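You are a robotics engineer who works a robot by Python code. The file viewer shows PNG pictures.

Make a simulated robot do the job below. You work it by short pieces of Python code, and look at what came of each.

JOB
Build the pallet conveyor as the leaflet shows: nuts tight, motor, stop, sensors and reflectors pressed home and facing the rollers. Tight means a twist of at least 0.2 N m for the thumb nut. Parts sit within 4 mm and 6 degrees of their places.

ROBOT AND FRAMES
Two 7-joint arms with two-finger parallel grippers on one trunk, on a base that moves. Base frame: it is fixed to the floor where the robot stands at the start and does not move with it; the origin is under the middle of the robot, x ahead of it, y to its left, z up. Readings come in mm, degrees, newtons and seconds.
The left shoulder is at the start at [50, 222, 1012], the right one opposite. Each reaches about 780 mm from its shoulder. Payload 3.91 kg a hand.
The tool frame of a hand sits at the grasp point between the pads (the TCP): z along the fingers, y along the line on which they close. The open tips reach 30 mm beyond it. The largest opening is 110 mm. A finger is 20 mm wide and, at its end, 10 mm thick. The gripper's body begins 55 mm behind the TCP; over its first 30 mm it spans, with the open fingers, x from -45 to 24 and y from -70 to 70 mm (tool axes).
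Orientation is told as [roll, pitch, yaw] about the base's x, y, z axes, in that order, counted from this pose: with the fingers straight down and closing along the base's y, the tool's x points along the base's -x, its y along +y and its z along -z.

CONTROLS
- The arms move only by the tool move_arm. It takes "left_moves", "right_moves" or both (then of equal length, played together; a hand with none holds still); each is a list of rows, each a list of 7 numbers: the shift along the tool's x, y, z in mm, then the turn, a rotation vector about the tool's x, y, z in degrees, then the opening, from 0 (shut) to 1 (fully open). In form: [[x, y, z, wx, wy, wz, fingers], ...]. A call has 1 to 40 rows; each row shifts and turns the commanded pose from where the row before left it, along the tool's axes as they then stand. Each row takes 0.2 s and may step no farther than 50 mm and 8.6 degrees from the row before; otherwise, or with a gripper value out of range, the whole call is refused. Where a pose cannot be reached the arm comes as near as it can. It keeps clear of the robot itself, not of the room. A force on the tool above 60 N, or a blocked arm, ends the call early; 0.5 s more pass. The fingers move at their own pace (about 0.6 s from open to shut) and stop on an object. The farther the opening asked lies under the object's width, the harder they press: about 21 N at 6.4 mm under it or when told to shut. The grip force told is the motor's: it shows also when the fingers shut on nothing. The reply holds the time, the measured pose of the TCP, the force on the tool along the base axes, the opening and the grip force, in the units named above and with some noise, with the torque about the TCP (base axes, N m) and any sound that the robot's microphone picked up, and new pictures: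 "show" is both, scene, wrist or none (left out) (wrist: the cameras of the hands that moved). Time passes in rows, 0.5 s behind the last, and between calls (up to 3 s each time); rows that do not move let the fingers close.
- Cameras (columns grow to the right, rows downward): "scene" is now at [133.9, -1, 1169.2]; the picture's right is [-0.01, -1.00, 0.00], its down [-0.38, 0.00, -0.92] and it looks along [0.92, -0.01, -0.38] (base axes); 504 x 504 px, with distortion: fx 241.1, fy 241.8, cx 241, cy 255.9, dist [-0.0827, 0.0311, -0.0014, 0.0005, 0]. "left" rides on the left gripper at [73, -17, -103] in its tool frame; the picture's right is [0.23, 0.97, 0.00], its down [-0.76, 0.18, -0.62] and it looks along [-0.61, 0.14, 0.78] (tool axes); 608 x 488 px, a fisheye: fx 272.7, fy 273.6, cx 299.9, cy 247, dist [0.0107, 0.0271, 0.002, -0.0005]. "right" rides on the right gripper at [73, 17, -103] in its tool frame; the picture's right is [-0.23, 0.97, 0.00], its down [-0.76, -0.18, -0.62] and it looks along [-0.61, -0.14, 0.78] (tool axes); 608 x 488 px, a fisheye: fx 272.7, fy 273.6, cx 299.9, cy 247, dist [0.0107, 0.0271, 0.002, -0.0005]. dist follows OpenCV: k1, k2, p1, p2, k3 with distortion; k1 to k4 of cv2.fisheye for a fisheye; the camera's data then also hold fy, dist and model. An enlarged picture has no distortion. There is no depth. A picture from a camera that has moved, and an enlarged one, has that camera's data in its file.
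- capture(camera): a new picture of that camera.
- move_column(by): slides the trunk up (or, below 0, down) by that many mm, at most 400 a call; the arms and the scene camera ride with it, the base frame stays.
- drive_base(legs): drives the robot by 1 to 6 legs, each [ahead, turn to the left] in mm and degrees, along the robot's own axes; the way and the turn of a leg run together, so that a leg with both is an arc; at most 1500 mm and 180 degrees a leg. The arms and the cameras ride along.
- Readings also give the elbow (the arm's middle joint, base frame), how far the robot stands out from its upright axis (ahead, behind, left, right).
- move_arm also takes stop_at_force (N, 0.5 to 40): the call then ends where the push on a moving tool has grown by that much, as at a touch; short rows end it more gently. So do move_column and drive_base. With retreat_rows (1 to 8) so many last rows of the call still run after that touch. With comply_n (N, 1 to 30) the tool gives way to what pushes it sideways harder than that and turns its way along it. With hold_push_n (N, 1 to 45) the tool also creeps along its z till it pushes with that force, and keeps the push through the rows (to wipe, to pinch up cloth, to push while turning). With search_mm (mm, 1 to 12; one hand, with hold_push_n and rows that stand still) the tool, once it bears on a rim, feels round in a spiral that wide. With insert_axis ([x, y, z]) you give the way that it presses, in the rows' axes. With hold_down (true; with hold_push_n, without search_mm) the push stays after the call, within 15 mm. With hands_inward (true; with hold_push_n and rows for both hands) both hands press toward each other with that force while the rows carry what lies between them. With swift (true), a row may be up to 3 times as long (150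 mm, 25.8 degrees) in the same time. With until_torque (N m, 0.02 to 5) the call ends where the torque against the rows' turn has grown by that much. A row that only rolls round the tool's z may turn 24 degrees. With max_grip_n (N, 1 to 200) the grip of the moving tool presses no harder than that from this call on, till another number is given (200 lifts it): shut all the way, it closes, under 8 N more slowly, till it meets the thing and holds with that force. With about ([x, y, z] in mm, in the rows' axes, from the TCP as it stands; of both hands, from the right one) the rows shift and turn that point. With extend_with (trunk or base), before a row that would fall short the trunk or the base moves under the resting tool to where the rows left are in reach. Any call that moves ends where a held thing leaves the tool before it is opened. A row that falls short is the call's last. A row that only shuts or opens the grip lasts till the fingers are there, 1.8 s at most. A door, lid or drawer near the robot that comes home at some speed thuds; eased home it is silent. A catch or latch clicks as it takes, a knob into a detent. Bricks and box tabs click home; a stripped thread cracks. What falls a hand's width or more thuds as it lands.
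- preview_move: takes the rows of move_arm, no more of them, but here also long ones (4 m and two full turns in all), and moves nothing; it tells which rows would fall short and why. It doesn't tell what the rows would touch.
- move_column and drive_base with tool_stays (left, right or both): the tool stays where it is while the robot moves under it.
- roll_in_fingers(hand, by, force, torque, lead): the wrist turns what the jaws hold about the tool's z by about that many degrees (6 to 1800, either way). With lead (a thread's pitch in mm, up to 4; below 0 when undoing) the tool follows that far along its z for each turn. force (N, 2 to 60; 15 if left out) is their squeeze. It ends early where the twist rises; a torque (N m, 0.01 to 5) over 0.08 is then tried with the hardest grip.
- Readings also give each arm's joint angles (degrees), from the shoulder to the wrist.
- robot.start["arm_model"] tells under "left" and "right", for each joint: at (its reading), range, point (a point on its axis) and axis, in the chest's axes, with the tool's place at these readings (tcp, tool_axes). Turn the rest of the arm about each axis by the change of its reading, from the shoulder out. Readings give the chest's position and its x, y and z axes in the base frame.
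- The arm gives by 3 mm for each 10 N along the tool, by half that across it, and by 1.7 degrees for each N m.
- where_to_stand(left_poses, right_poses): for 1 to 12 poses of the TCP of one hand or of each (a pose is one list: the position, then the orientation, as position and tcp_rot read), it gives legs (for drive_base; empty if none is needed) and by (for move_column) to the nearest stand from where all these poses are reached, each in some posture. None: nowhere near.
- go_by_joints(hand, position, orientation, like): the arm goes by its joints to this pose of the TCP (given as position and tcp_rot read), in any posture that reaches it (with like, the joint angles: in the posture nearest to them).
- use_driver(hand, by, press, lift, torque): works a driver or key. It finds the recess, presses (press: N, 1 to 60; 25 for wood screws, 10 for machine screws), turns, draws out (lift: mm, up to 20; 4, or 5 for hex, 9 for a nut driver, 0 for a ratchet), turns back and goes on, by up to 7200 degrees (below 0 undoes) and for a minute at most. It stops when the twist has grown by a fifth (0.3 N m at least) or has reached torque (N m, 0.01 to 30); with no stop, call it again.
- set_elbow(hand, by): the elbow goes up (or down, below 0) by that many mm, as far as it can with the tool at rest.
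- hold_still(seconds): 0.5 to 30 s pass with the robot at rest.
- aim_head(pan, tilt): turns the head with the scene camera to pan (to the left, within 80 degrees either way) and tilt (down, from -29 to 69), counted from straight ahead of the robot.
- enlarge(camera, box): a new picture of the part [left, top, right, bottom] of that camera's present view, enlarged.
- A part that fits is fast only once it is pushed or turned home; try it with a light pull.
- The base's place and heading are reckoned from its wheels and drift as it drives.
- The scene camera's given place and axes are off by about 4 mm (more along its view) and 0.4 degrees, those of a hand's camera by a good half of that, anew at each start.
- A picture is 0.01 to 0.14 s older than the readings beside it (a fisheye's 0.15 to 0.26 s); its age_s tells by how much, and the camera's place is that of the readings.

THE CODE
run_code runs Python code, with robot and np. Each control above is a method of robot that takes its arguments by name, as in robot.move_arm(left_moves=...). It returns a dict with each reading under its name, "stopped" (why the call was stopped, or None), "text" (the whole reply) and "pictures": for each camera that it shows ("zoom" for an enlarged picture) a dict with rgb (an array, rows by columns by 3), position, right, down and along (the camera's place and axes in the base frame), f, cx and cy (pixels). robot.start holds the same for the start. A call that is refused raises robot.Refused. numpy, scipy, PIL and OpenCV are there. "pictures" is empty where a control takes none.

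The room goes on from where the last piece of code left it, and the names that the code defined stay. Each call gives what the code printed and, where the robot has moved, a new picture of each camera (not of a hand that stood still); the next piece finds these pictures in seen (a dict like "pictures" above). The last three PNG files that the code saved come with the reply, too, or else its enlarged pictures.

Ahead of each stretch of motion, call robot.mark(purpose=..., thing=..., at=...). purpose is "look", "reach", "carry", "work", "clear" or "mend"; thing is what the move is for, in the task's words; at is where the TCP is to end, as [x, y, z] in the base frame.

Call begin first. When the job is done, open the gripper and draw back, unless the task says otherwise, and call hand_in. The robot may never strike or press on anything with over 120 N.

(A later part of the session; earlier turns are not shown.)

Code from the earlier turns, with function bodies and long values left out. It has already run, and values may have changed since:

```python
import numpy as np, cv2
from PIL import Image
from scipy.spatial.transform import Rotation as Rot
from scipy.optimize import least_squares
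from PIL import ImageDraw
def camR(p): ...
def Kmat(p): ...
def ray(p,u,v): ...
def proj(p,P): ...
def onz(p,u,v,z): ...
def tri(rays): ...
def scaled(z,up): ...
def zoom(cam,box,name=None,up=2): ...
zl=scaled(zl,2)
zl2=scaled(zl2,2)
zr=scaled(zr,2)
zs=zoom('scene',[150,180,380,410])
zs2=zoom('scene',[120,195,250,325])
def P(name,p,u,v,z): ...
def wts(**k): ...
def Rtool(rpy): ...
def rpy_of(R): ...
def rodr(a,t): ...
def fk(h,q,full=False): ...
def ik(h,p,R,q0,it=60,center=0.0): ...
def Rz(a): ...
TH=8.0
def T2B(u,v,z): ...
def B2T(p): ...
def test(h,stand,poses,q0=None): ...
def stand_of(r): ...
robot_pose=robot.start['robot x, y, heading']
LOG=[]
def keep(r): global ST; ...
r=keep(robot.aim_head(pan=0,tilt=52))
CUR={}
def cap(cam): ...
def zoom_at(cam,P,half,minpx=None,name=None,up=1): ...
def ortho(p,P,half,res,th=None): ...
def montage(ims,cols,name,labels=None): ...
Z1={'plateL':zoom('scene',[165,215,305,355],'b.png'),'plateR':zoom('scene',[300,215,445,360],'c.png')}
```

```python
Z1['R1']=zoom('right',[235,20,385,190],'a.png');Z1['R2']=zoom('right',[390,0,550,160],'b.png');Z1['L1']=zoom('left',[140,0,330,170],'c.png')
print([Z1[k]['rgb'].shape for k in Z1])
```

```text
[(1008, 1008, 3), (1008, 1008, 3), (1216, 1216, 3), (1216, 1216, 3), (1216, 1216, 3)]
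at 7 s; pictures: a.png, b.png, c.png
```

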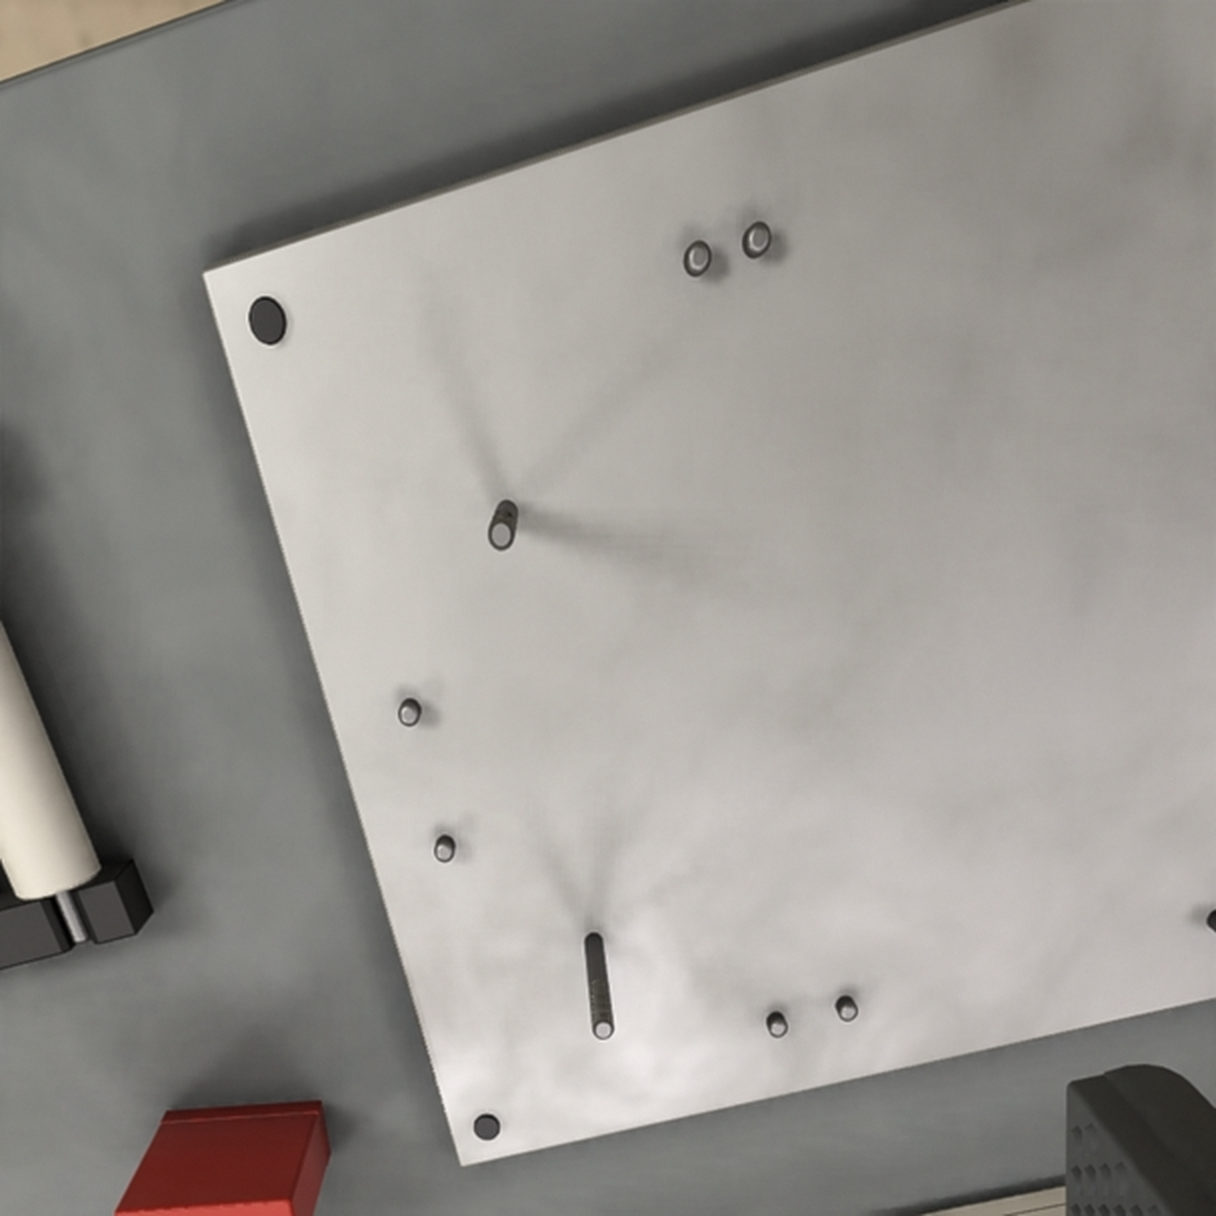

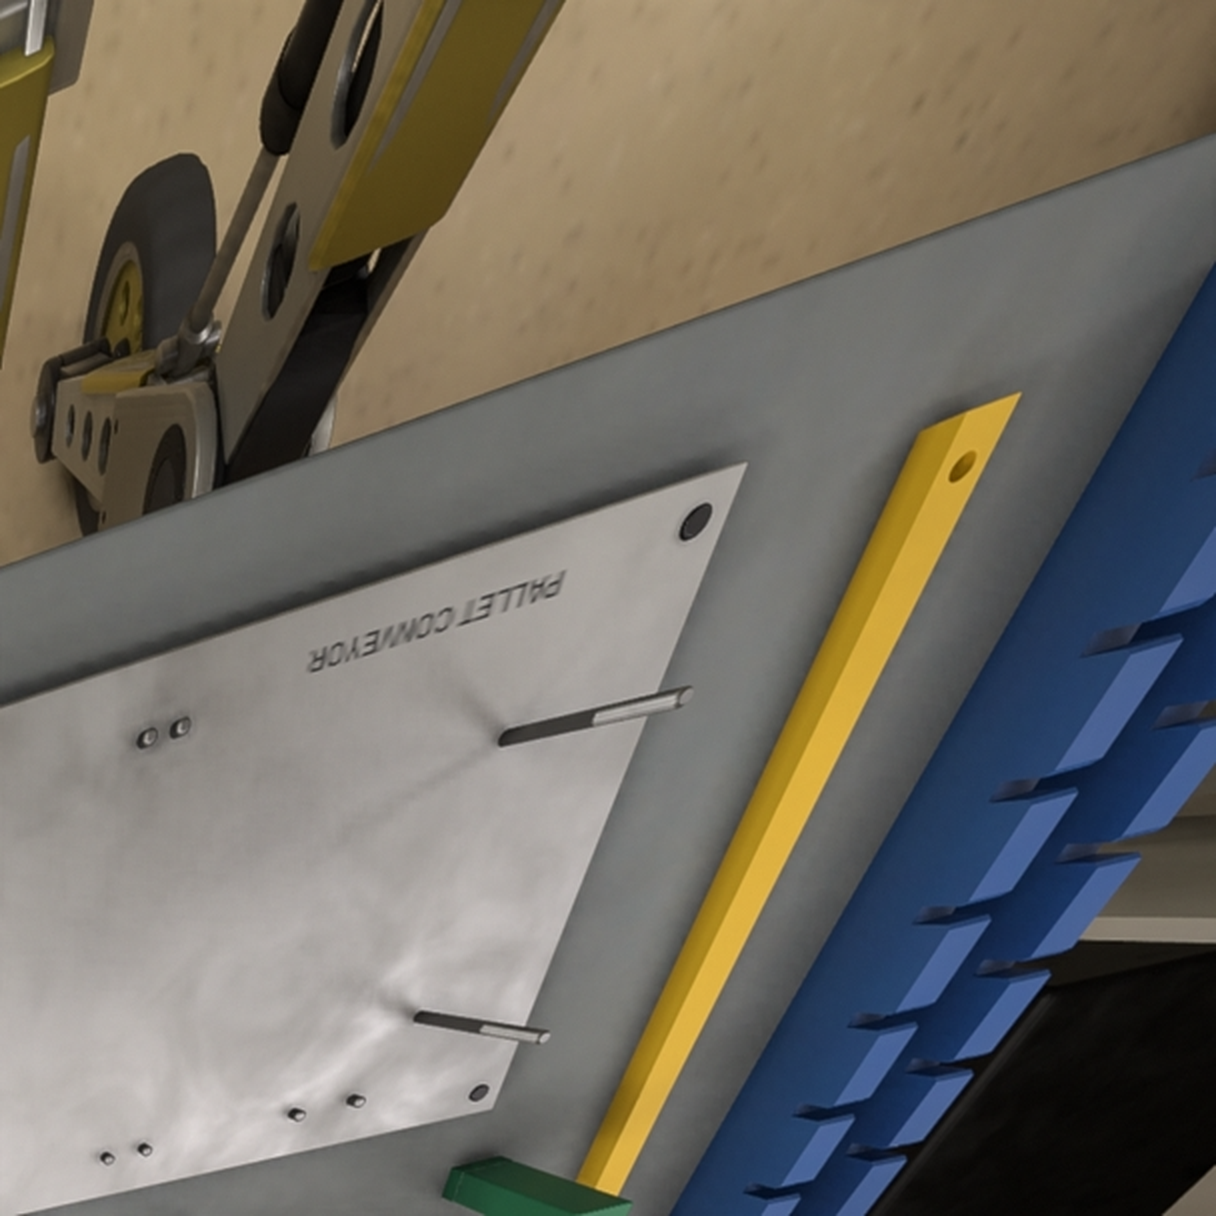

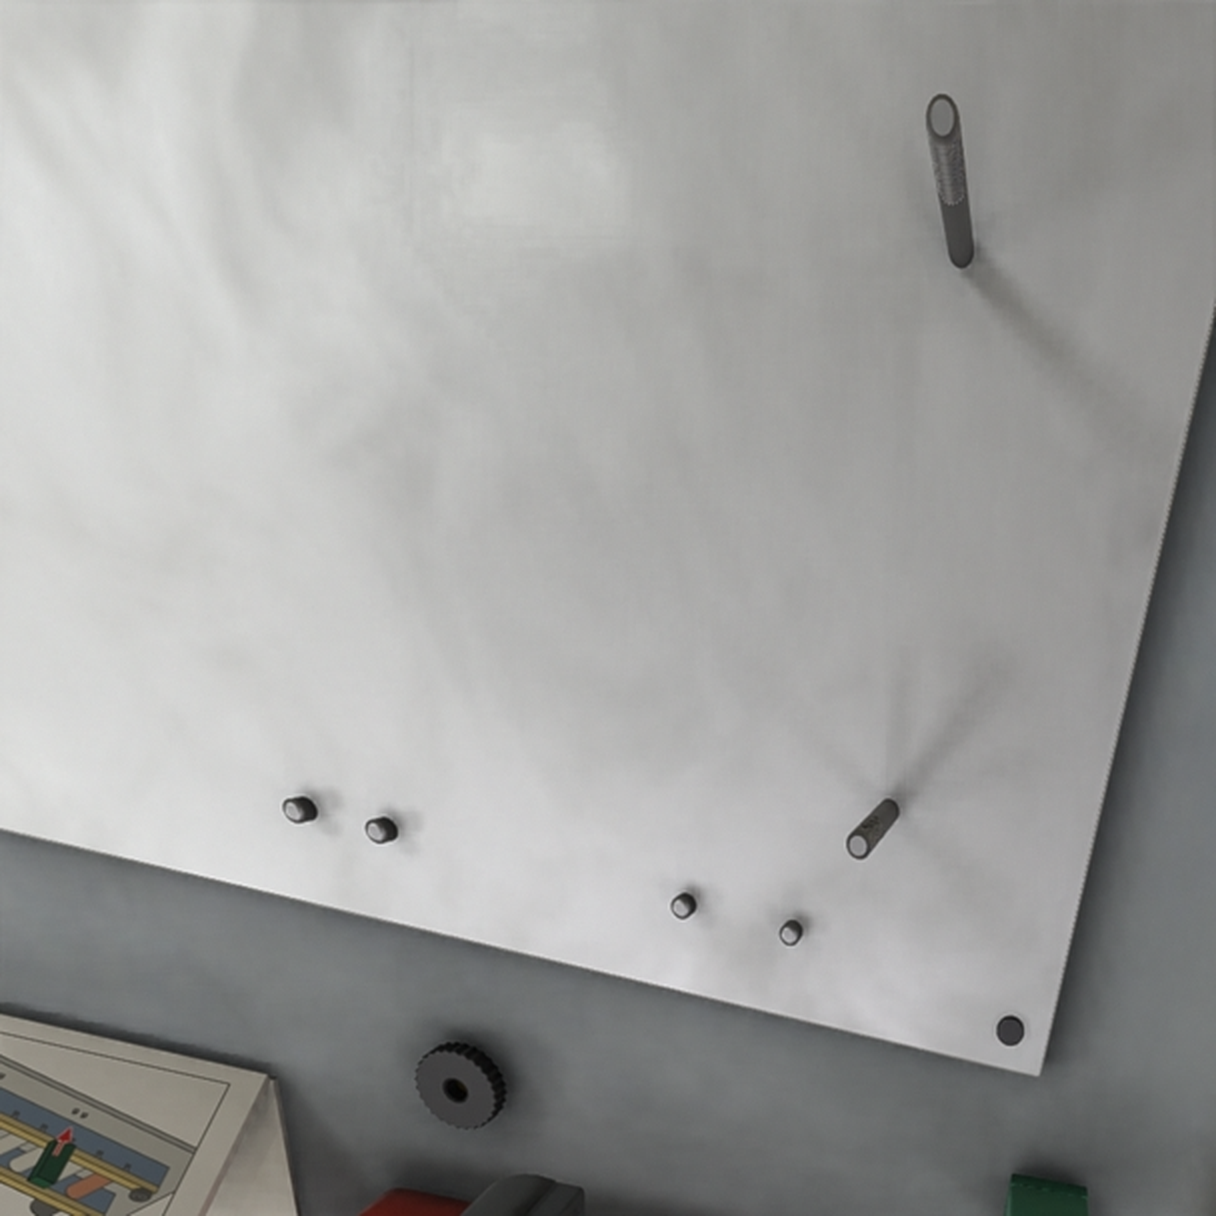

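```python
OBS=[] # (pic, cam, stand, view id, name, u, v)
def addobs(p,cam,stand,view,d):
    q={k:v for k,v in p.items() if k!='rgb'}
    for n,(u,v) in d.items(): OBS.append((q,cam,stand,view,n,ray(q,u,v)[1]@camR(q)))
addobs(Z1['plateL'],'scene',1,'s1',dict(sBL=(200,180),sFL=(89,835),tBL=(309,128),tFL=(266,488),m1=(422,197),m2=(527,197),s1a=(804,197),s1b=(876,197),r1a=(894,772),r1b=(952,772)))
addobs(Z1['plateR'],'scene',1,'s1',dict(s2a=(254,199),s2b=(319,199),tBR=(623,137),tFR=(805,466),st1=(677,380),st2=(729,482),r2a=(448,727),r2b=(502,727),sFR=(901,785)))
addobs(Z1['R1'],'right',1,'r1',dict(sFR=(267,320),sBR=(486,1127),tFR=(501,533),tBR=(603,1029),r2b=(699,257),r2a=(760,238),st2=(408,714),st1=(444,851),s2b=(778,1028),s2a=(848,1012)))
addobs(Z1['R2'],'right',1,'r1',dict(sFL=(695,521),sBL=(479,1093),tFL=(686,695),tBL=(545,1037),r1b=(151,737),r1a=(184,726),m1=(360,1101),m2=(300,1115),s1a=(148,1151),s1b=(110,1159)))
addobs(Z1['L1'],'left',1,'l1',dict(sBL=(1010,1030),tFL=(941,116),tBL=(857,846),m1=(789,935),m2=(681,908),s1a=(375,830),s1b=(293,810)))
addobs(zl,'left',0,'l0',dict(sFL=(865,330),tFL=(616,716)))
addobs(zl2,'left',0,'l0',dict(sFR=(597,438),tFR=(646,702),r2b=(926,508),r2a=(969,511),st2=(750,672),st1=(797,749)))
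addobs(zr,'right',0,'r0',dict(sFR=(307,468),tFR=(648,815),r2b=(808,387),r2a=(877,366),st2=(462,757),st1=(500,860)))
addobs(zs2,'scene',0,'s0',dict(sFL=(362,902),tFL=(523,574),tBL=(542,438),sBL=(440,581),m1=(625,569),m2=(709,564),s1a=(929,551),s1b=(984,548)))
addobs(zs,'scene',0,'s0',dict(sFR=(888,499),sBR=(724,353),tFR=(785,348)))
G=dict(a=103.,b=218.,c=54.,d=171.,H=75.,hp=8.,um=94.,vm=132.,dm=16.,us=94.,v1=22.,v2=-110.,ds=11.,ur=-87.,dr=7.,vs=-210.,dst=17.,u0=0.,v0=0.)
def feats(G):
    g=G;F={}
    for n,su,sv in(('FL',-1,1),('FR',-1,-1),('BL',1,1),('BR',1,-1)):
        F['s'+n]=(su*g['a']+g['u0'],sv*g['b']+g['v0'],0.75);F['t'+n]=(su*g['c'],sv*g['d'],g['H'])
    h=g['hp']
    F['m1']=(g['um'],g['vm']+g['dm'],h);F['m2']=(g['um'],g['vm']-g['dm'],h)
    for k in '12':
        F['s'+k+'a']=(g['us'],g['v'+k]+g['ds'],h);F['s'+k+'b']=(g['us'],g['v'+k]-g['ds'],h)
        F['r'+k+'a']=(g['ur'],g['v'+k]+g['dr'],h);F['r'+k+'b']=(g['ur'],g['v'+k]-g['dr'],h)
    F['st1']=(g['dst'],g['vs'],h);F['st2']=(-g['dst'],g['vs'],h)
    return {k:np.array(v) for k,v in F.items()}
STANDS={0:np.array([685.4,-48,8.]),1:np.array([685.4,-48,8.])};ZP=866.
MNT={c:np.zeros(6) for c in('scene','left','right')};VERR={}
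SIGM={'scene':np.array([3,3,5,.4,.4,.4]),'left':np.array([2,2,2.5,.25,.25,.25]),'right':np.array([2,2,2.5,.25,.25,.25])}
SIGV={'scene':np.array([.3,.3,.3,.05,.05,.05]),'left':np.array([.3,.3,.3,.06,.06,.06]),'right':np.array([.3,.3,.3,.06,.06,.06])}
def corr_pose(p,e):
    R=camR(p); return np.array(p['position'])+R@e[:3],R@Rot.from_rotvec(np.radians(e[3:])).as_matrix()
def BA(fixG=False,verbose=True):
    global ZP
    views=sorted({(o[3],o[1]) for o in OBS}); st=sorted(STANDS); gk=[] if fixG else list(G)
    grp={}
    for o in OBS: grp.setdefault(o[3],[]).append(o)
    base={v:(np.array(grp[v][0][0]['position']),camR(grp[v][0][0]),np.array([o[5] for o in grp[v]])) for v,c in views}
    x0=np.r_[[G[k] for k in gk],ZP,np.concatenate([STANDS[s] for s in st]),np.concatenate([MNT[c] for c in MNT]),np.concatenate([VERR.get(v,np.zeros(6)) for v,c in views])]
    def un(x):
        i=len(gk);g=dict(G);g.update(zip(gk,x[:i]));zp=x[i];i+=1
        S={s:x[i+3*k:i+3*k+3] for k,s in enumerate(st)};i+=3*len(st)
        M={c:x[i+6*k:i+6*k+6] for k,c in enumerate(MNT)};i+=18
        V={v:x[i+6*k:i+6*k+6] for k,(v,c) in enumerate(views)}
        return g,zp,S,M,V
    def res(x,det=False):
        g,zp,S,M,V=un(x);F=feats(g);out=[];D={}
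        for v,c in views:
            p,R,d=base[v];e=M[c]+V[v];pos=p+R@e[:3];RR=R@Rot.from_rotvec(np.radians(e[3:])).as_matrix()
            s=S[grp[v][0][2]];a=np.radians(s[2]);Rs=np.array([[np.cos(a),-np.sin(a),0],[np.sin(a),np.cos(a),0],[0,0,1]])
            W=np.array([F[o[4]] for o in grp[v]])@Rs.T+[s[0],s[1],zp]
            q=(W-pos)@RR;r=np.cross(q,d);D[v]=np.linalg.norm(r,axis=1)
            out.append((r/(0.08+0.0005*np.linalg.norm(q,axis=1))[:,None]).ravel())
            out.append(V[v]/SIGV[c])
        for c in M: out.append(M[c]/SIGM[c])
        return D if det else np.concatenate(out)
    s=least_squares(res,x0,loss='soft_l1',f_scale=2)
    g,zp,S,M,V=un(s.x);G.update(g);ZP=zp;STANDS.update(S);MNT.update(M);VERR.update(V)
    if verbose:
        sd=un(np.sqrt(np.diag(np.linalg.inv(s.jac.T@s.jac))))
        if not fixG: print({k:round(float(v),2) for k,v in G.items()})
        print('ZP',round(ZP,2),round(sd[1],2))
        for k in st[-2:]: print('stand',k,STANDS[k],sd[2][k])
        for c in MNT: print(c,MNT[c],sd[3][c])
        D=res(s.x,True)
        for v in sorted(D,key=lambda v:[o[3] for o in OBS].index(v))[-(verbose if verbose is not True else 8):]: print(v,V[v],D[v])
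BA()
```

```text
{'a': 103.59, 'b': 219.14, 'c': 54.31, 'd': 172.81, 'H': 75.15, 'hp': 6.76, 'um': 90.76, 'vm': 133.29, 'dm': 15.82, 'us': 90.74, 'v1': 22.23, 'v2': -111.03, 'ds': 10.84, 'ur': -90.77, 'dr': 6.93, 'vs': -209.42, 'dst': 17.75, 'u0': -0.15, 'v0': -0.09}
ZP 869.78 3.29
stand 0 [689.83 -47.08   8.  ] [3.33 1.6  0.14]
stand 1 [690.03 -48.84   7.87] [1.34 1.38 0.12]
scene [-1.17 -1.95  0.11  0.2   0.   -0.12] [1.62 1.66 1.53 0.08 0.12 0.09]
left [-0.36  3.14 -4.15 -0.12 -0.04  0.12] [1.7  1.5  1.57 0.13 0.12 0.12]
right [ 0.04  1.84  1.64 -0.16 -0.14  0.2 ] [1.86 1.41 1.39 0.09 0.11 0.12]
s1 [ 0.09 -0.01  0.24  0.01  0.03 -0.  ] [0.23 0.12 0.08 0.18 0.11 0.17 0.23 0.16 0.24 0.16 0.11 0.26 0.34 0.09 0.29 0.16 0.23 0.31 0.34]
r1 [ 0.14 -0.08 -0.02  0.02  0.04 -0.01] [0.15 0.16 0.06 0.17 0.11 0.29 0.07 0.12 0.21 0.24 0.19 0.42 0.23 0.4  0.32 0.06 0.44 0.44 0.18 0.33]
l1 [-0.04 -0.05 -0.12  0.03 -0.03 -0.01] [0.1  0.04 0.06 0.11 0.25 0.14 0.05]
l0 [ 0.03  0.11  0.07 -0.03  0.03  0.01] [0.07 0.08 0.14 0.33 0.15 0.16 0.01 0.05]
r0 [-0.14  0.12  0.05 -0.03 -0.05  0.02] [0.17 0.31 0.05 0.11 0.22 0.18]
s0 [-0.1  -0.01 -0.24 -0.   -0.03 -0.  ] [0.22 0.58 0.26 0.02 0.16 0.11 0.12 0.16 0.5  0.21 0.59]
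at 7 s; pictures: none, as the robot has not moved
```

```python
STAND=1
def T2B(u,v=None,z=None,s=None):
    p=np.array(u if v is None else [u,v,z],float); s=STANDS[STAND if s is None else s]
    return np.array([s[0],s[1],0])+Rz(s[2])@p
def B2T(p,s=None):
    s=STANDS[STAND if s is None else s]; return Rz(s[2]).T@(np.array(p,float)-[s[0],s[1],0])
def fix(p,cam=None,view=None,stand=None):
    """picture with its calibrated pose, in the table (plate) frame"""
    cam=cam or p['cam']; stand=p.get('stand',STAND) if stand is None else stand; view=view or p.get('view')
    pos,R=corr_pose(p,MNT[cam]+VERR.get(view,np.zeros(6)))
    R=Rz(STANDS[stand][2]).T@R; q=dict(p); q['position']=B2T(pos,stand); q['right'],q['down'],q['along']=R.T; q['raw']=p
    return q
VIEW={'scene':'s1','left':'l1','right':'r1'};NV=[1]
def cap(cam,new=True):
    p=robot.capture(camera=cam)['pictures'][cam]
    if new: NV[0]+=1;VIEW[cam]=cam[0]+str(NV[0])
    p['cam']=cam;p['stand']=STAND;p['view']=VIEW[cam];CUR[cam]=p;return fix(p)
def zbox(cam,box,name=None,up=1):
    z=zoom(cam,box,name,up);z['cam']=cam;z['stand']=STAND;z['view']=VIEW[cam];return fix(z)
def zat(cam,P,half=10,name=None,up=1):
    p=fix(CUR[cam]);P=np.array(P,float); c=proj(p,P)[0]
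    d=P-p['position'];d/=np.linalg.norm(d); a=np.cross(d,[0.3,0.2,1]);a/=np.linalg.norm(a);b=np.cross(d,a)
    h=np.abs(proj(p,[P+a*half,P-a*half,P+b*half,P-b*half])-c).max()
    H,W=p['rgb'].shape[:2]; h=min(max(h,W/12),H/2-1)
    x0=np.clip(c[0]-h,0,W-2*h-1);y0=np.clip(c[1]-h,0,H-2*h-1)
    return zbox(cam,[x0,y0,x0+2*h,y0+2*h],name,up)
def top(p,P,half,res,grid=0,marks=(),th=0):
    """top view (u up, v to the left) of the plane z=P[2]"""
    im,W=ortho(p,P,half,res,th=th); im=im.copy()
    hu,hv=(half,half) if np.isscalar(half) else half
    def px(q):
        d=Rz(th).T@np.r_[np.array(q[:2],float)-P[:2],0]; return (hv-d[1])/res-.5,(hu-d[0])/res-.5
    I=Image.fromarray(im);d=ImageDraw.Draw(I,'RGBA')
    if grid:
        for u in np.arange(np.ceil((P[0]-hu)/grid)*grid,P[0]+hu,grid):
            y=px([u,P[1]])[1];d.line([0,y,I.width,y],fill=(0,255,255,70));d.text((2,y-10),'%d'%u,fill=(255,0,255))
        for v in np.arange(np.ceil((P[1]-hv)/grid)*grid,P[1]+hv,grid):
            x=px([P[0],v])[0];d.line([x,0,x,I.height],fill=(0,255,255,70));d.text((x+2,I.height-12),'%d'%v,fill=(255,0,255))
    for m in marks:
        if np.ndim(m)==2: d.line([px(q) for q in list(m)+[m[0]]],fill=(255,0,255,200))
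        else:
            x,y=px(m)
            if len(m)>2: r=m[2]/res;d.ellipse([x-r,y-r,x+r,y+r],outline=(255,0,255,200))
            d.line([x-4,y,x+4,y],fill=(255,0,255));d.line([x,y-4,x,y+4],fill=(255,0,255))
    return np.array(I)
for c in('scene','left','right'): cap(c,False)
ZT=ZP-10
za=zbox('scene',[30,255,140,365],'a.png',2);zb=zbox('left',[380,0,510,130],'b.png',2);zc=zbox('scene',[100,140,200,240],'c.png',2)
```

```text
at 7 s; pictures: a.png, b.png, c.png
```

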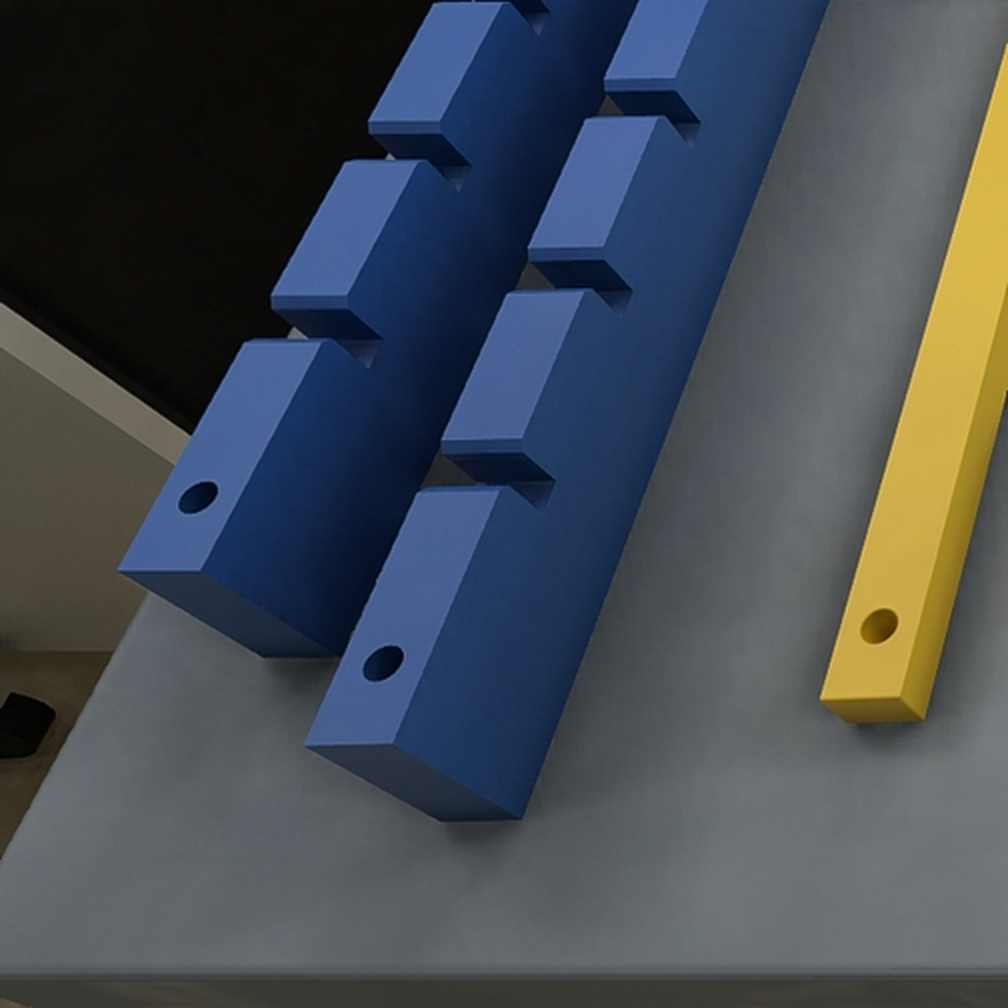

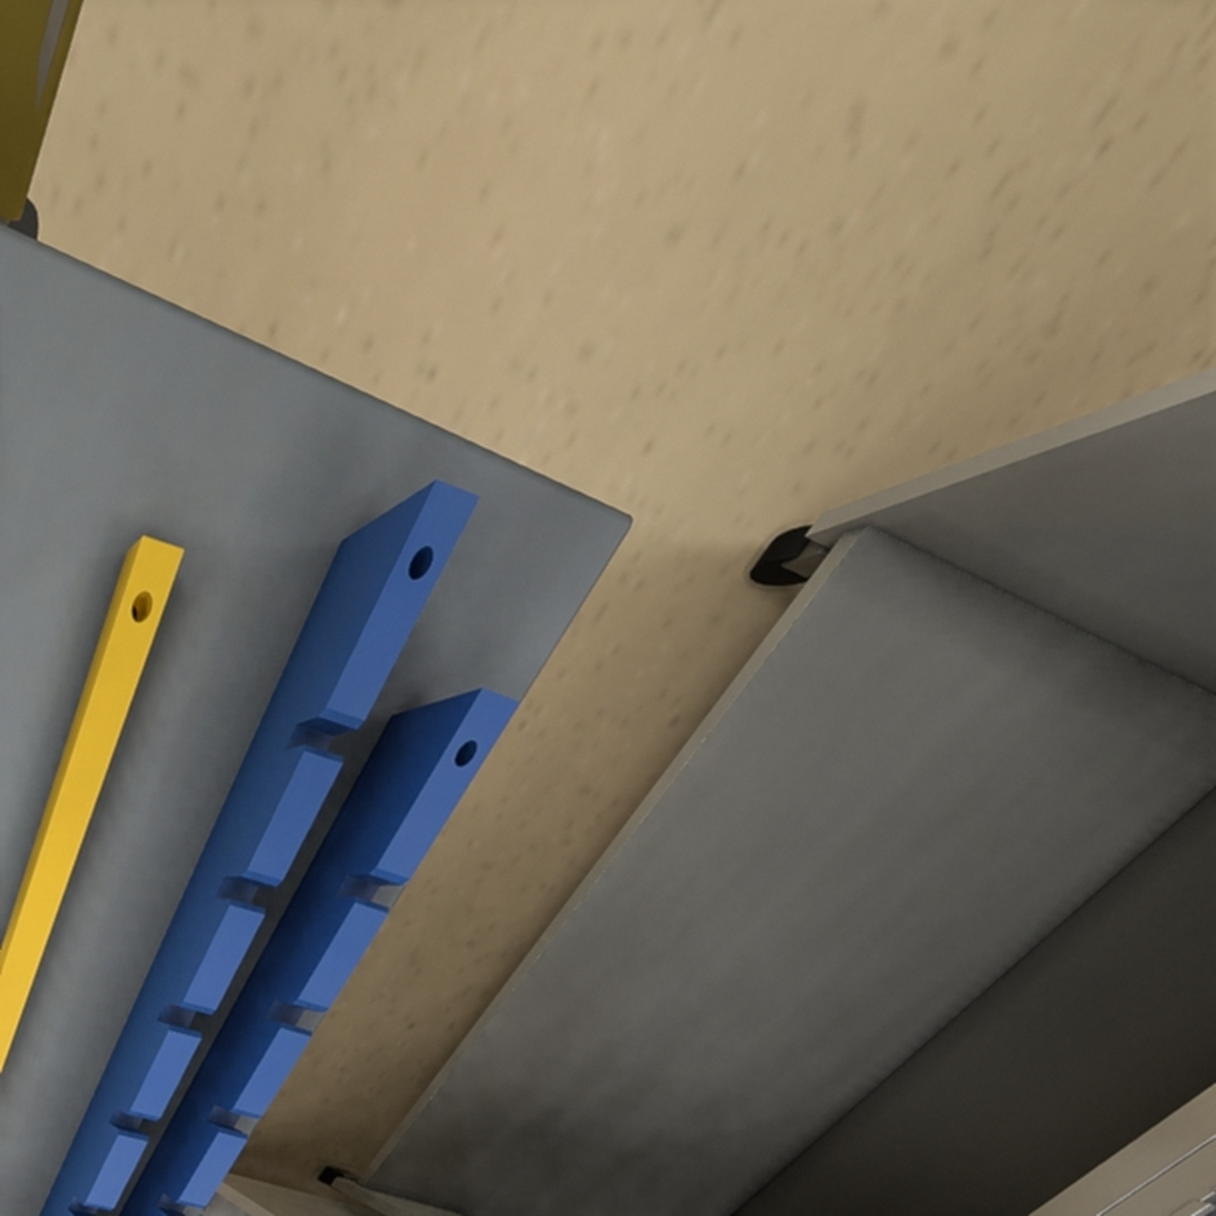

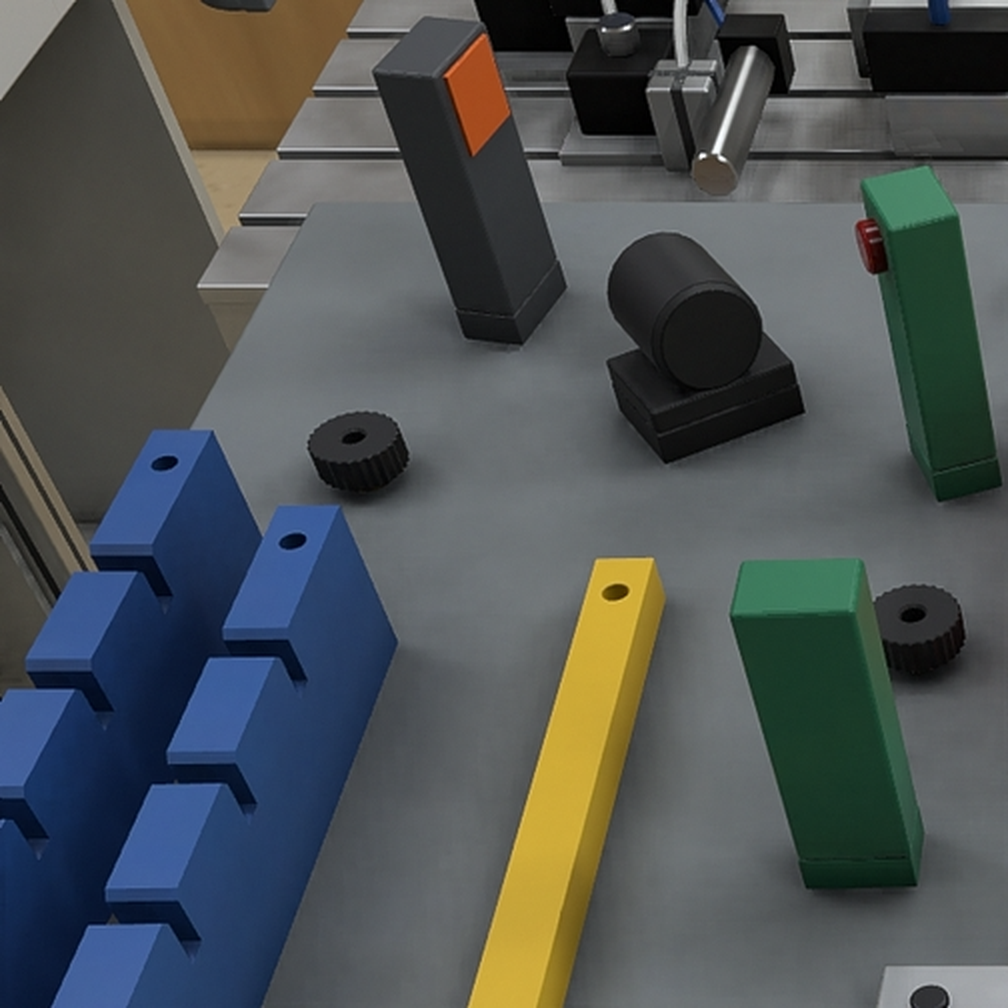

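```python
b1n=tri([ray(za,382.5,663),ray(zb,421,563)]);b2n=tri([ray(za,197.5,497),ray(zb,466,753)]);y1n=tri([ray(za,879,626),ray(zb,142,606)])
print(b1n,b2n,y1n)
print('b1 corner top',tri([ray(za,395,743),ray(zb,436,481)]),'bottom',tri([ray(za,523,819),ray(zb,341,541)]),'other',tri([ray(za,305,746),ray(zb,478,496)]))
print('y corner top',tri([ray(za,902,697),ray(zb,144,536)]),tri([ray(za,821,699),ray(zb,184,549)]))
for n,h,uv in(('b1',b1n,(292,541)),('b2',b2n,(164,463)),('y1',y1n,(615,592))):
    f=onz(zc,*uv,h[0][2]);print(n,f,np.linalg.norm(f-h[0]),np.degrees(np.arctan2(*(f-h[0])[1::-1])),(f+h[0])/2)
print('table edge',onz(za,500,973,ZT),onz(zb,632,518,ZT),onz(zc,312,204,ZT))
print('robot',B2T(ST['chest position']),B2T(ST['left_position']),B2T(ST['right_position']))
```

```text
(array([-114.35,  382.38,  901.51]), [0.48, 0.48]) (array([-81.82, 432.54, 901.9 ]), [0.56, 0.56]) (array([-95.22, 308.97, 870.82]), [0.35, 0.35])
b1 corner top (array([-128.74,  374.28,  900.86]), [0.24, 0.24]) bottom (array([-128.78,  374.13,  856.73]), [0.43, 0.43]) other (array([-129.37,  389.4 ,  901.22]), [0.63, 0.63])
y corner top (array([-109.4 ,  300.95,  869.95]), [0.07, 0.07]) (array([-109.96,  316.15,  870.54]), [0.27, 0.27])
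b1 [231.07 391.33 901.51] 345.53204878799886 1.4836412823306036 [ 58.36 386.85 901.51]
b2 [263.27 434.16 901.9 ] 345.0997597650863 0.2700453492350727 [ 90.72 433.35 901.9 ]
y1 [249.94 321.81 870.82] 345.3973364948561 2.1299314522718116 [ 77.36 315.39 870.82]
table edge [-157.66  365.49  859.78] [-154.61  467.82  859.78] [465.19 469.86 859.78]
robot [-368.14  110.7  1151.1 ] [  84.57  221.24 1134.4 ] [  -2.82 -177.15 1198.3 ]
at 7 s; pictures: none, as the robot has not moved
```

```python
from scipy.spatial.transform import Slerp
from scipy.ndimage import gaussian_filter1d,map_coordinates,gaussian_filter
ZT=ZP-12
GRIP={'left':1.0,'right':1.0}
def poseB(h): return np.array(ST[h+'_position'],float),Rtool(ST[h+'_tcp_rot'])
def poseT(h):
    p,R=poseB(h); return B2T(p),Rz(STANDS[STAND][2]).T@R
def Ry_(yaw): return Rtool([0,0,yaw])
def mkrows(h,wps,step=36.,astep=7.5,blend=25.,start=None,nrows=None):
    """wps: list of (pos, R or yaw or None, gap mm or None) in the table frame"""
    p,R=start if start is not None else poseT(h); g=GRIP[h]
    Ps=[p];Rs=[R];Gs=[g]
    for w in wps:
        w=list(w)+[None]*(3-len(w))
        Ps.append(np.array(w[0],float)); Rs.append(Rs[-1] if w[1] is None else (Ry_(w[1]) if np.isscalar(w[1]) else w[1])); Gs.append(Gs[-1] if w[2] is None else w[2]/110.)
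    Ps=np.array(Ps); rv=[Rot.from_matrix(Rs[i].T@Rs[i+1]).as_rotvec() for i in range(len(wps))]
    T=np.r_[0,np.cumsum([max(np.linalg.norm(Ps[i+1]-Ps[i])/step,np.degrees(np.linalg.norm(rv[i]))/astep,1e-3) for i in range(len(wps))])]
    def at(t):
        t=np.clip(t,0,T[-1]); i=min(np.searchsorted(T,t,'right')-1,len(wps)-1); f=(t-T[i])/(T[i+1]-T[i])
        return Ps[i]+f*(Ps[i+1]-Ps[i]),Rs[i]@Rot.from_rotvec(rv[i]*f).as_matrix(),Gs[i]+f*(Gs[i+1]-Gs[i])
    ramp=min(2.0,T[-1]); n=int(np.ceil(T[-1]+ramp*1.0)) if nrows is None else nrows
    k=np.arange(n)+.5; vel=np.minimum(1,np.minimum(k,n-k)/2.0); ts=np.cumsum(vel)/vel.sum()*T[-1]
    rows=[];pp,RR=p,R;path=[]
    for t in ts:
        q,Q,gg=at(t); b=min(blend/step,t,T[-1]-t)
        if b>0: q=np.mean([at(t+x)[0] for x in np.linspace(-b,b,9)],0)
        rows.append([*(RR.T@(q-pp)),*np.degrees(Rot.from_matrix(RR.T@Q).as_rotvec()),float(np.clip(gg,0,1))]); pp,RR=q,Q; path.append((q,Q))
    return [[float(x) for x in r] for r in rows],path
def status(h,r=None):
    p,R=poseT(h); print(h,'T',p,'rpy',rpy_of(R),'F',ST[h+'_ft_force'],'M',ST[h+'_torque'],'gap',ST[h+'_finger_gap'],ST[h+'_finger_force'],'q',np.round(ST[h+'_joint angles']),'elb',np.round(B2T(ST[h+'_elbow'])),'cz',ST['chest position'][2])
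    if r is not None:
        if r['stopped']: print('STOPPED',r['stopped'])
        known=('time','left_','right_','trunk travel','robot x','stands out','chest','head pan')
        for l in r['text'].split('\n'):
            if not l.startswith(known): print('  >',l)
def rawmove(h,rows,quiet=False,**kw):
    r=keep(robot.move_arm(**{h+'_moves':rows},show='none',**kw)); GRIP[h]=rows[-1][6]
    if not quiet: status(h,r)
    return r
def preview(h,wps,**k):
    rows,path=mkrows(h,wps,**k); r=robot.preview_move(**{h+'_moves':rows[:40]}); print(len(rows),'rows:',r['text']); return r
def go(h,wps,step=36.,astep=7.5,blend=25.,quiet=False,still=0,**kw):
    rows,path=mkrows(h,wps,step,astep,blend)
    rows+= [[0,0,0,0,0,0,rows[-1][6]]]*still
    for i in range(0,len(rows),40):
        r=rawmove(h,rows[i:i+40],quiet,**kw)
        if r['stopped']: break
    return r
def grip(h,gap,n=1,**kw): return rawmove(h,[[0,0,0,0,0,0,gap/110.]]*n,**kw)
def mark(purpose,thing,atT): robot.mark(purpose=purpose,thing=thing,at=[round(float(x),1) for x in T2B(atT)])
B1=np.array([58.4,386.9]);B1yaw=1.5
w=[([*(B1+[5,-30]),1030],B1yaw,50),([*B1,955],B1yaw,32)]
pr=preview('left',w); print(pr.keys())
mark('reach','blue side rail',[*B1,898])
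r=go('left',w)
```

```text
10 rows: every row is in reach
dict_keys(['stopped', 'text', 'every row is in reach', 'pictures'])
left T [ 59.08 387.4  954.4 ] rpy [0.1  0.1  1.53] F [0.0, 0.3, 0.0] M [0.01, -0.01, -0.01] gap 37.1 0.1 q [ 103.   60. -107.  107.  -86.   82. -132.] elb [-153.  579. 1182.] cz 1151.2
  > left joints allow a turn about the tool's z of: [40.0, -300.0]
at 9 s; pictures: scene, left
```

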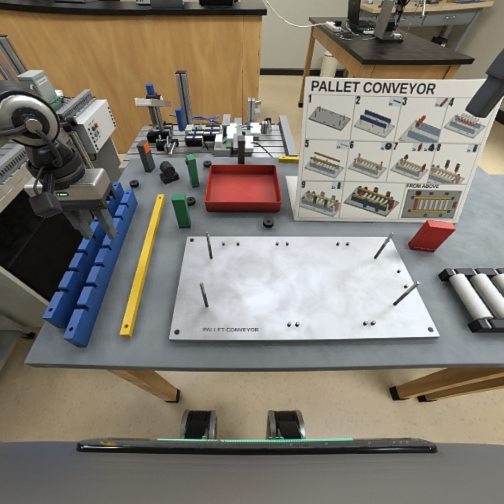

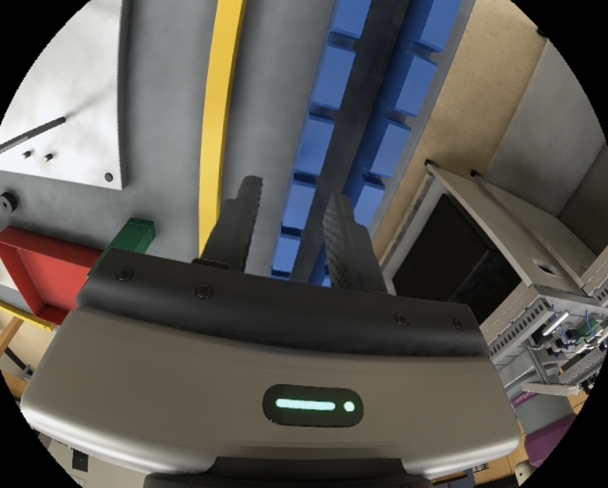

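```python
def circle(p,P,r,search=2.0,sign=0,res=0.08,rs=None,arc=None):
    """find a circle of radius r on the plane z=P[2]; sign +1: inside brighter, -1: inside darker, 0: any"""
    half=r+search+1.2; im,W=ortho(p,P,half,res,th=0); n=im.shape[0]; c=(n-1)/2
    g=gaussian_filter(im.astype(float),(0.12/res,0.12/res,0)); 
    a=np.linspace(0,2*np.pi,48,endpoint=False) if arc is None else np.radians(np.linspace(arc[0],arc[1],36)); ca,sa=np.cos(a),np.sin(a)
    gy,gx=np.gradient(np.log(g.mean(2)+15))
    def score(X,Y,rr):
        xx=X[...,None]+rr/res*ca;yy=Y[...,None]+rr/res*sa
        d=map_coordinates(gx,[yy,xx],order=1)*ca+map_coordinates(gy,[yy,xx],order=1)*sa
        d=np.abs(d) if sign==0 else -sign*d
        return (np.sign(d)*np.sqrt(np.abs(d))).mean(-1)
    best=None
    for rr in (rs or [r]):
        o=np.arange(-search,search+1e-6,0.16)/res;X,Y=np.meshgrid(c+o,c+o);s=score(X,Y,rr);i=np.unravel_index(s.argmax(),s.shape)
        o=np.arange(-.24,.25,0.03)/res;X,Y=np.meshgrid(X[i]+o,Y[i]+o);s=score(X,Y,rr);i=np.unravel_index(s.argmax(),s.shape)
        if best is None or s[i]>best[0]: best=(s[i],X[i],Y[i],rr)
    s,x,y,rr=best; Q=np.array(P,float)+[-(y-c)*res,-(x-c)*res,0]
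    return Q,s,rr
def thumb(p,Q,r,half=7):
    return top(p,Q,half,half/90,marks=[(Q[0],Q[1],r)])
def visible(cam,P):
    p=fix(CUR[cam]);u,v=proj(p,P)[0];H,W=p['rgb'].shape[:2]
    if (np.array(P)-p['position'])@p['along']<=0 or not(5<u<W-5 and 2<v<H-5): return False
    if cam!='scene' and (v>270 or np.hypot(u-300,v-247)>300): return False
    return True
PEND={}
def detect(cam,names=None,search=2.0,name='d.png'):
    F=feats(G);ims=[];lab=[];PEND[cam]={}
    for n in (names or F):
        P=F[n]+[0,0,ZP]
        if not visible(cam,P): continue
        z=zat(cam,P,8)
        if n[0]=='s' and n[1] in'FB': r,sg=4.5,-1
        elif n[0]=='t': r,sg=2.0,1
        else: r,sg=1.8,1
        Q,s,rr=circle(z,P,r,search,sg,rs=[r*.9,r,r*1.1]); ims.append(thumb(z,Q,rr));lab.append('%s %.2f r%.1f %.1f %.1f'%(n,s,rr,*(Q-P)[:2]))
        PEND[cam][n]=(z['raw'],proj(z,Q)[0],s,Q-P)
    if ims: montage(ims,6,name,lab)
def accept(cam,names=None,skip=()):
    for n,(p,uv,s,d) in PEND[cam].items():
        if (names is None or n in names) and n not in skip: addobs(p,cam,p['stand'],p['view'],{n:uv})
cap('left');cap('scene');cap('right',False)
detect('left',name='a.png');detect('scene',name='b.png')
z=zat('left',[40,387,901.5],60);Image.fromarray(top(z,np.array([40,387,901.5]),60,.15,grid=10)).save('c.png')
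```

```text
at 9 s; pictures: a.png, b.png, c.png
```

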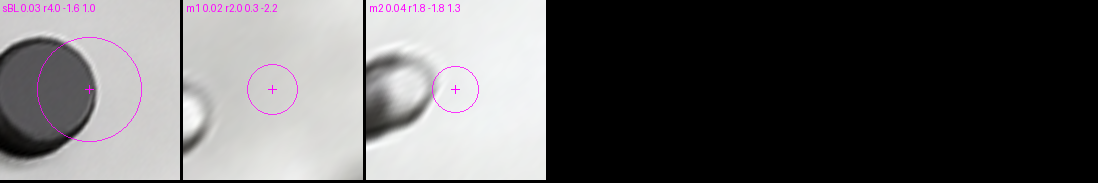

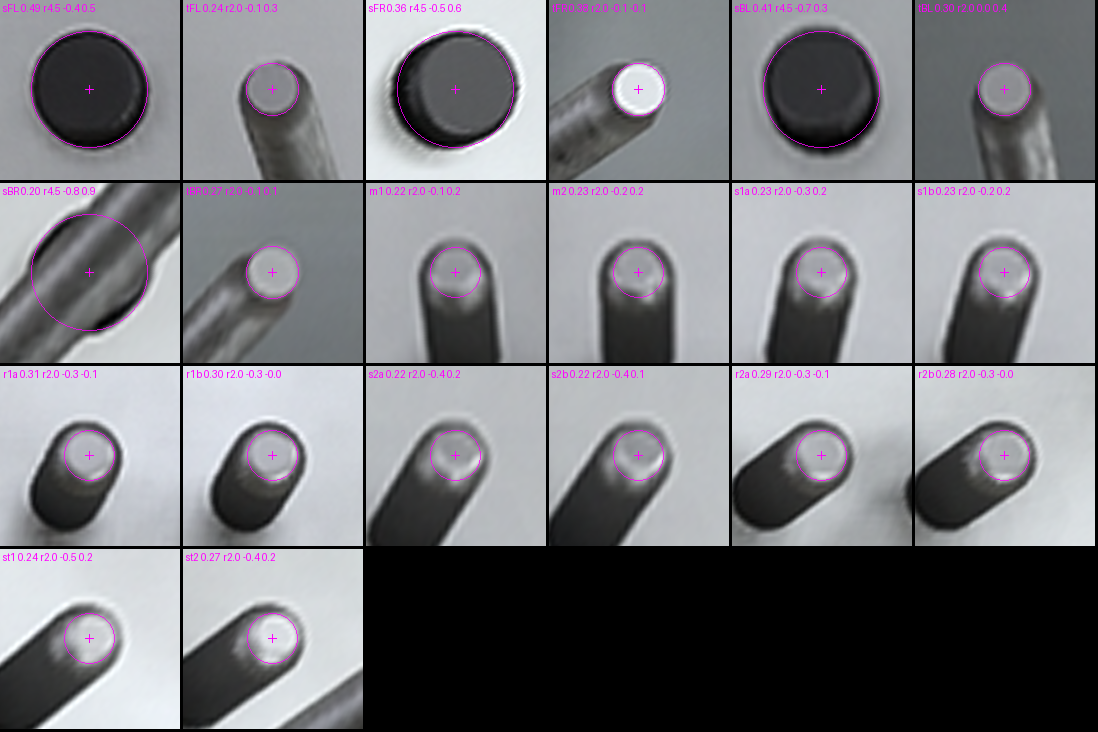

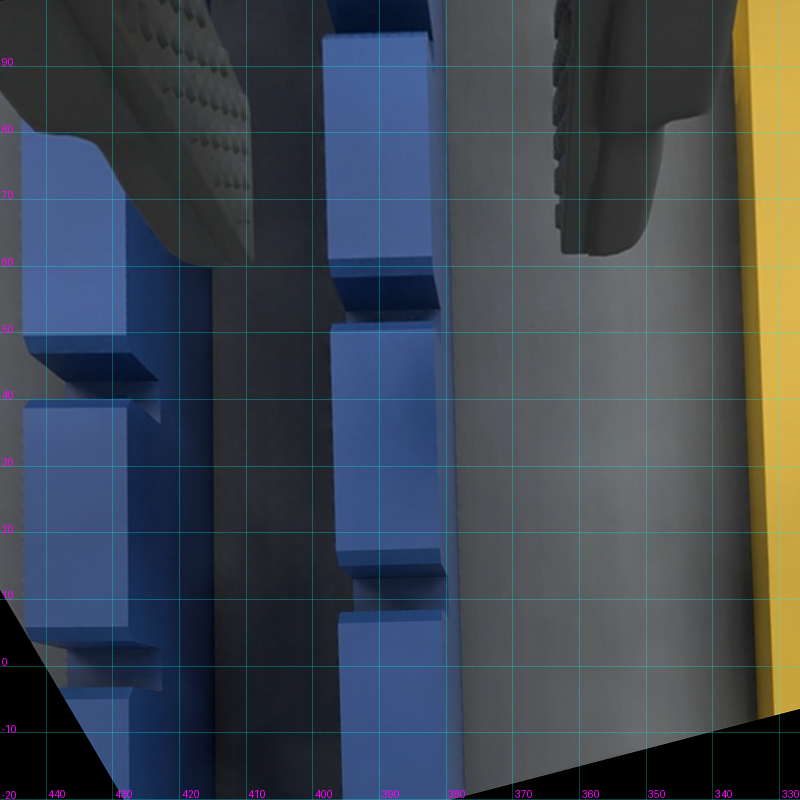

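```python
OBS[:]=[o for o in OBS if o[3]!='s1']
accept('scene',skip=['sBR'])
detect('left',search=8,name='a.png')
z=zat('left',[80,180,ZP],60,name='b.png')
print(PEND['left'].keys())
```

```text
dict_keys(['sBL', 'm1', 'm2'])
at 9 s; pictures: a.png, b.png
```

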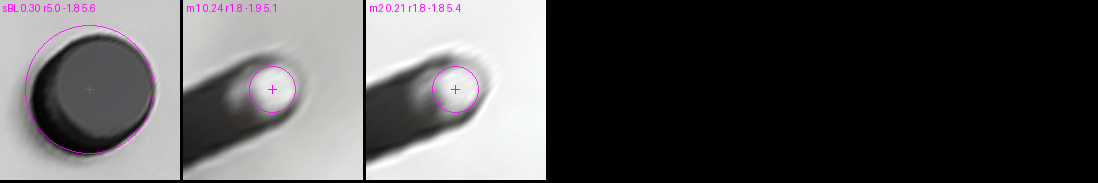

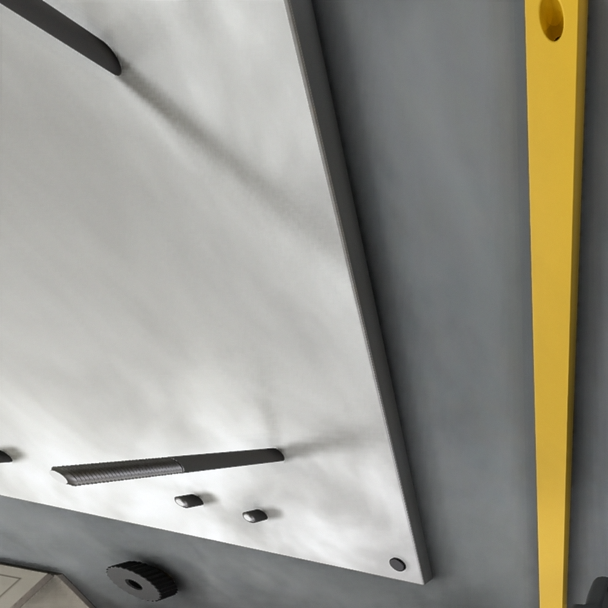

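```python
accept('left')
G['hs']=1.0
_f=feats
def feats(G):
    F=_f(G)
    for n in('FL','FR','BL','BR'): F['s'+n][2]=G['hs']
    return F
BA()
def chk(h,S=None):
    S=S or ST; p,R=fk(h,np.array(S[h+'_joint angles'])); A=np.array(S['chest axes']).T
    print(h,A@p+S['chest position']-np.array(S[h+'_position']),np.degrees(Rot.from_matrix(A@R@Rtool(S[h+'_tcp_rot']).T).as_rotvec()))
for S in LOG:
    for h in('left','right'):
        if h+'_position' in S and 'chest axes' in S: chk(h,S)
print(robot.capture(camera='left')['text'])
p=CUR['left'];pp,R=poseB('left');print(R.T@(p['position']-pp),R.T@camR(p))
```

```text
{'a': 105.04, 'b': 222.15, 'c': 55.05, 'd': 174.96, 'H': 58.49, 'hp': -10.91, 'um': 91.92, 'vm': 134.99, 'dm': 15.98, 'us': 91.91, 'v1': 22.55, 'v2': -112.46, 'ds': 10.98, 'ur': -91.88, 'dr': 7.01, 'vs': -212.05, 'dst': 17.96, 'u0': 0.11, 'v0': 0.02, 'hs': -17.4}
ZP 882.35 321665.14
stand 0 [695.34 -46.35   7.99] [1.65 1.65 0.13]
stand 1 [690.98 -48.77   7.89] [1.24 1.48 0.11]
scene [-2.24 -0.06 -1.15  0.22 -0.04 -0.13] [1.59 1.37 1.37 0.08 0.12 0.08]
left [ 0.79  4.15 -3.53 -0.19  0.1   0.17] [1.51 1.42 1.43 0.12 0.11 0.11]
right [-1.79  2.47  1.58 -0.19 -0.15  0.18] [1.6  1.41 1.38 0.09 0.11 0.11]
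r1 [ 0.11 -0.1  -0.03  0.03  0.04 -0.01] [0.07 0.17 0.07 0.2  0.11 0.34 0.1  0.07 0.21 0.25 0.26 0.27 0.14 0.36 0.31 0.06 0.39 0.43 0.22 0.28]
l1 [ 0.09 -0.05 -0.13  0.03 -0.02  0.02] [0.26 0.12 0.13 0.26 0.31 0.12 0.12]
l0 [ 0.08  0.11  0.04 -0.04  0.03 -0.01] [0.12 0.01 0.19 0.3  0.13 0.19 0.1  0.18]
r0 [-0.15  0.15  0.06 -0.04 -0.06  0.02] [0.13 0.31 0.14 0.19 0.25 0.26]
s0 [-0.07  0.01 -0.23 -0.01 -0.02  0.01] [0.35 0.66 0.1  0.18 0.17 0.13 0.1  0.21 0.65 0.32 0.66]
s3 [ 0.05 -0.01  0.22  0.02  0.02 -0.01] [0.07 0.19 0.28 0.13 0.25 0.23 0.02 0.21 0.08 0.07 0.07 0.25 0.21 0.07 0.09 0.19 0.14 0.11 0.09]
l2 [-0.15  0.    0.05 -0.01  0.   -0.01] [0.41 0.22 0.14]
left [0.19 0.26 0.99] [0.04 0.   0.03]
right [0.41 1.26 1.31] [ 0.03  0.18 -0.19]
left [-0.51  0.15  0.96] [0.13 0.04 0.  ]
right [-1.72 -0.89 -0.18] [-0.02  0.04  0.05]
left [ 1.   -0.07 -0.98] [ 0.11  0.03 -0.  ]
right [ 0.08 -1.1   0.37] [0.11 0.03 0.  ]
left [ 0.84  0.29 -0.67] [0.1  0.05 0.07]
right [ 0.28 -0.41  1.07] [ 0.09  0.01 -0.04]
left [-0.07 -0.18  0.53] [-0.   -0.04 -0.04]
right [ 0.28 -0.64  0.96] [ 0.18  0.02 -0.06]
taken
[  73.35  -17.51 -102.7 ] [[ 0.23 -0.76 -0.61]
 [ 0.97  0.18  0.14]
 [ 0.   -0.62  0.78]]
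at 9 s; pictures: none, as the robot has not moved
```

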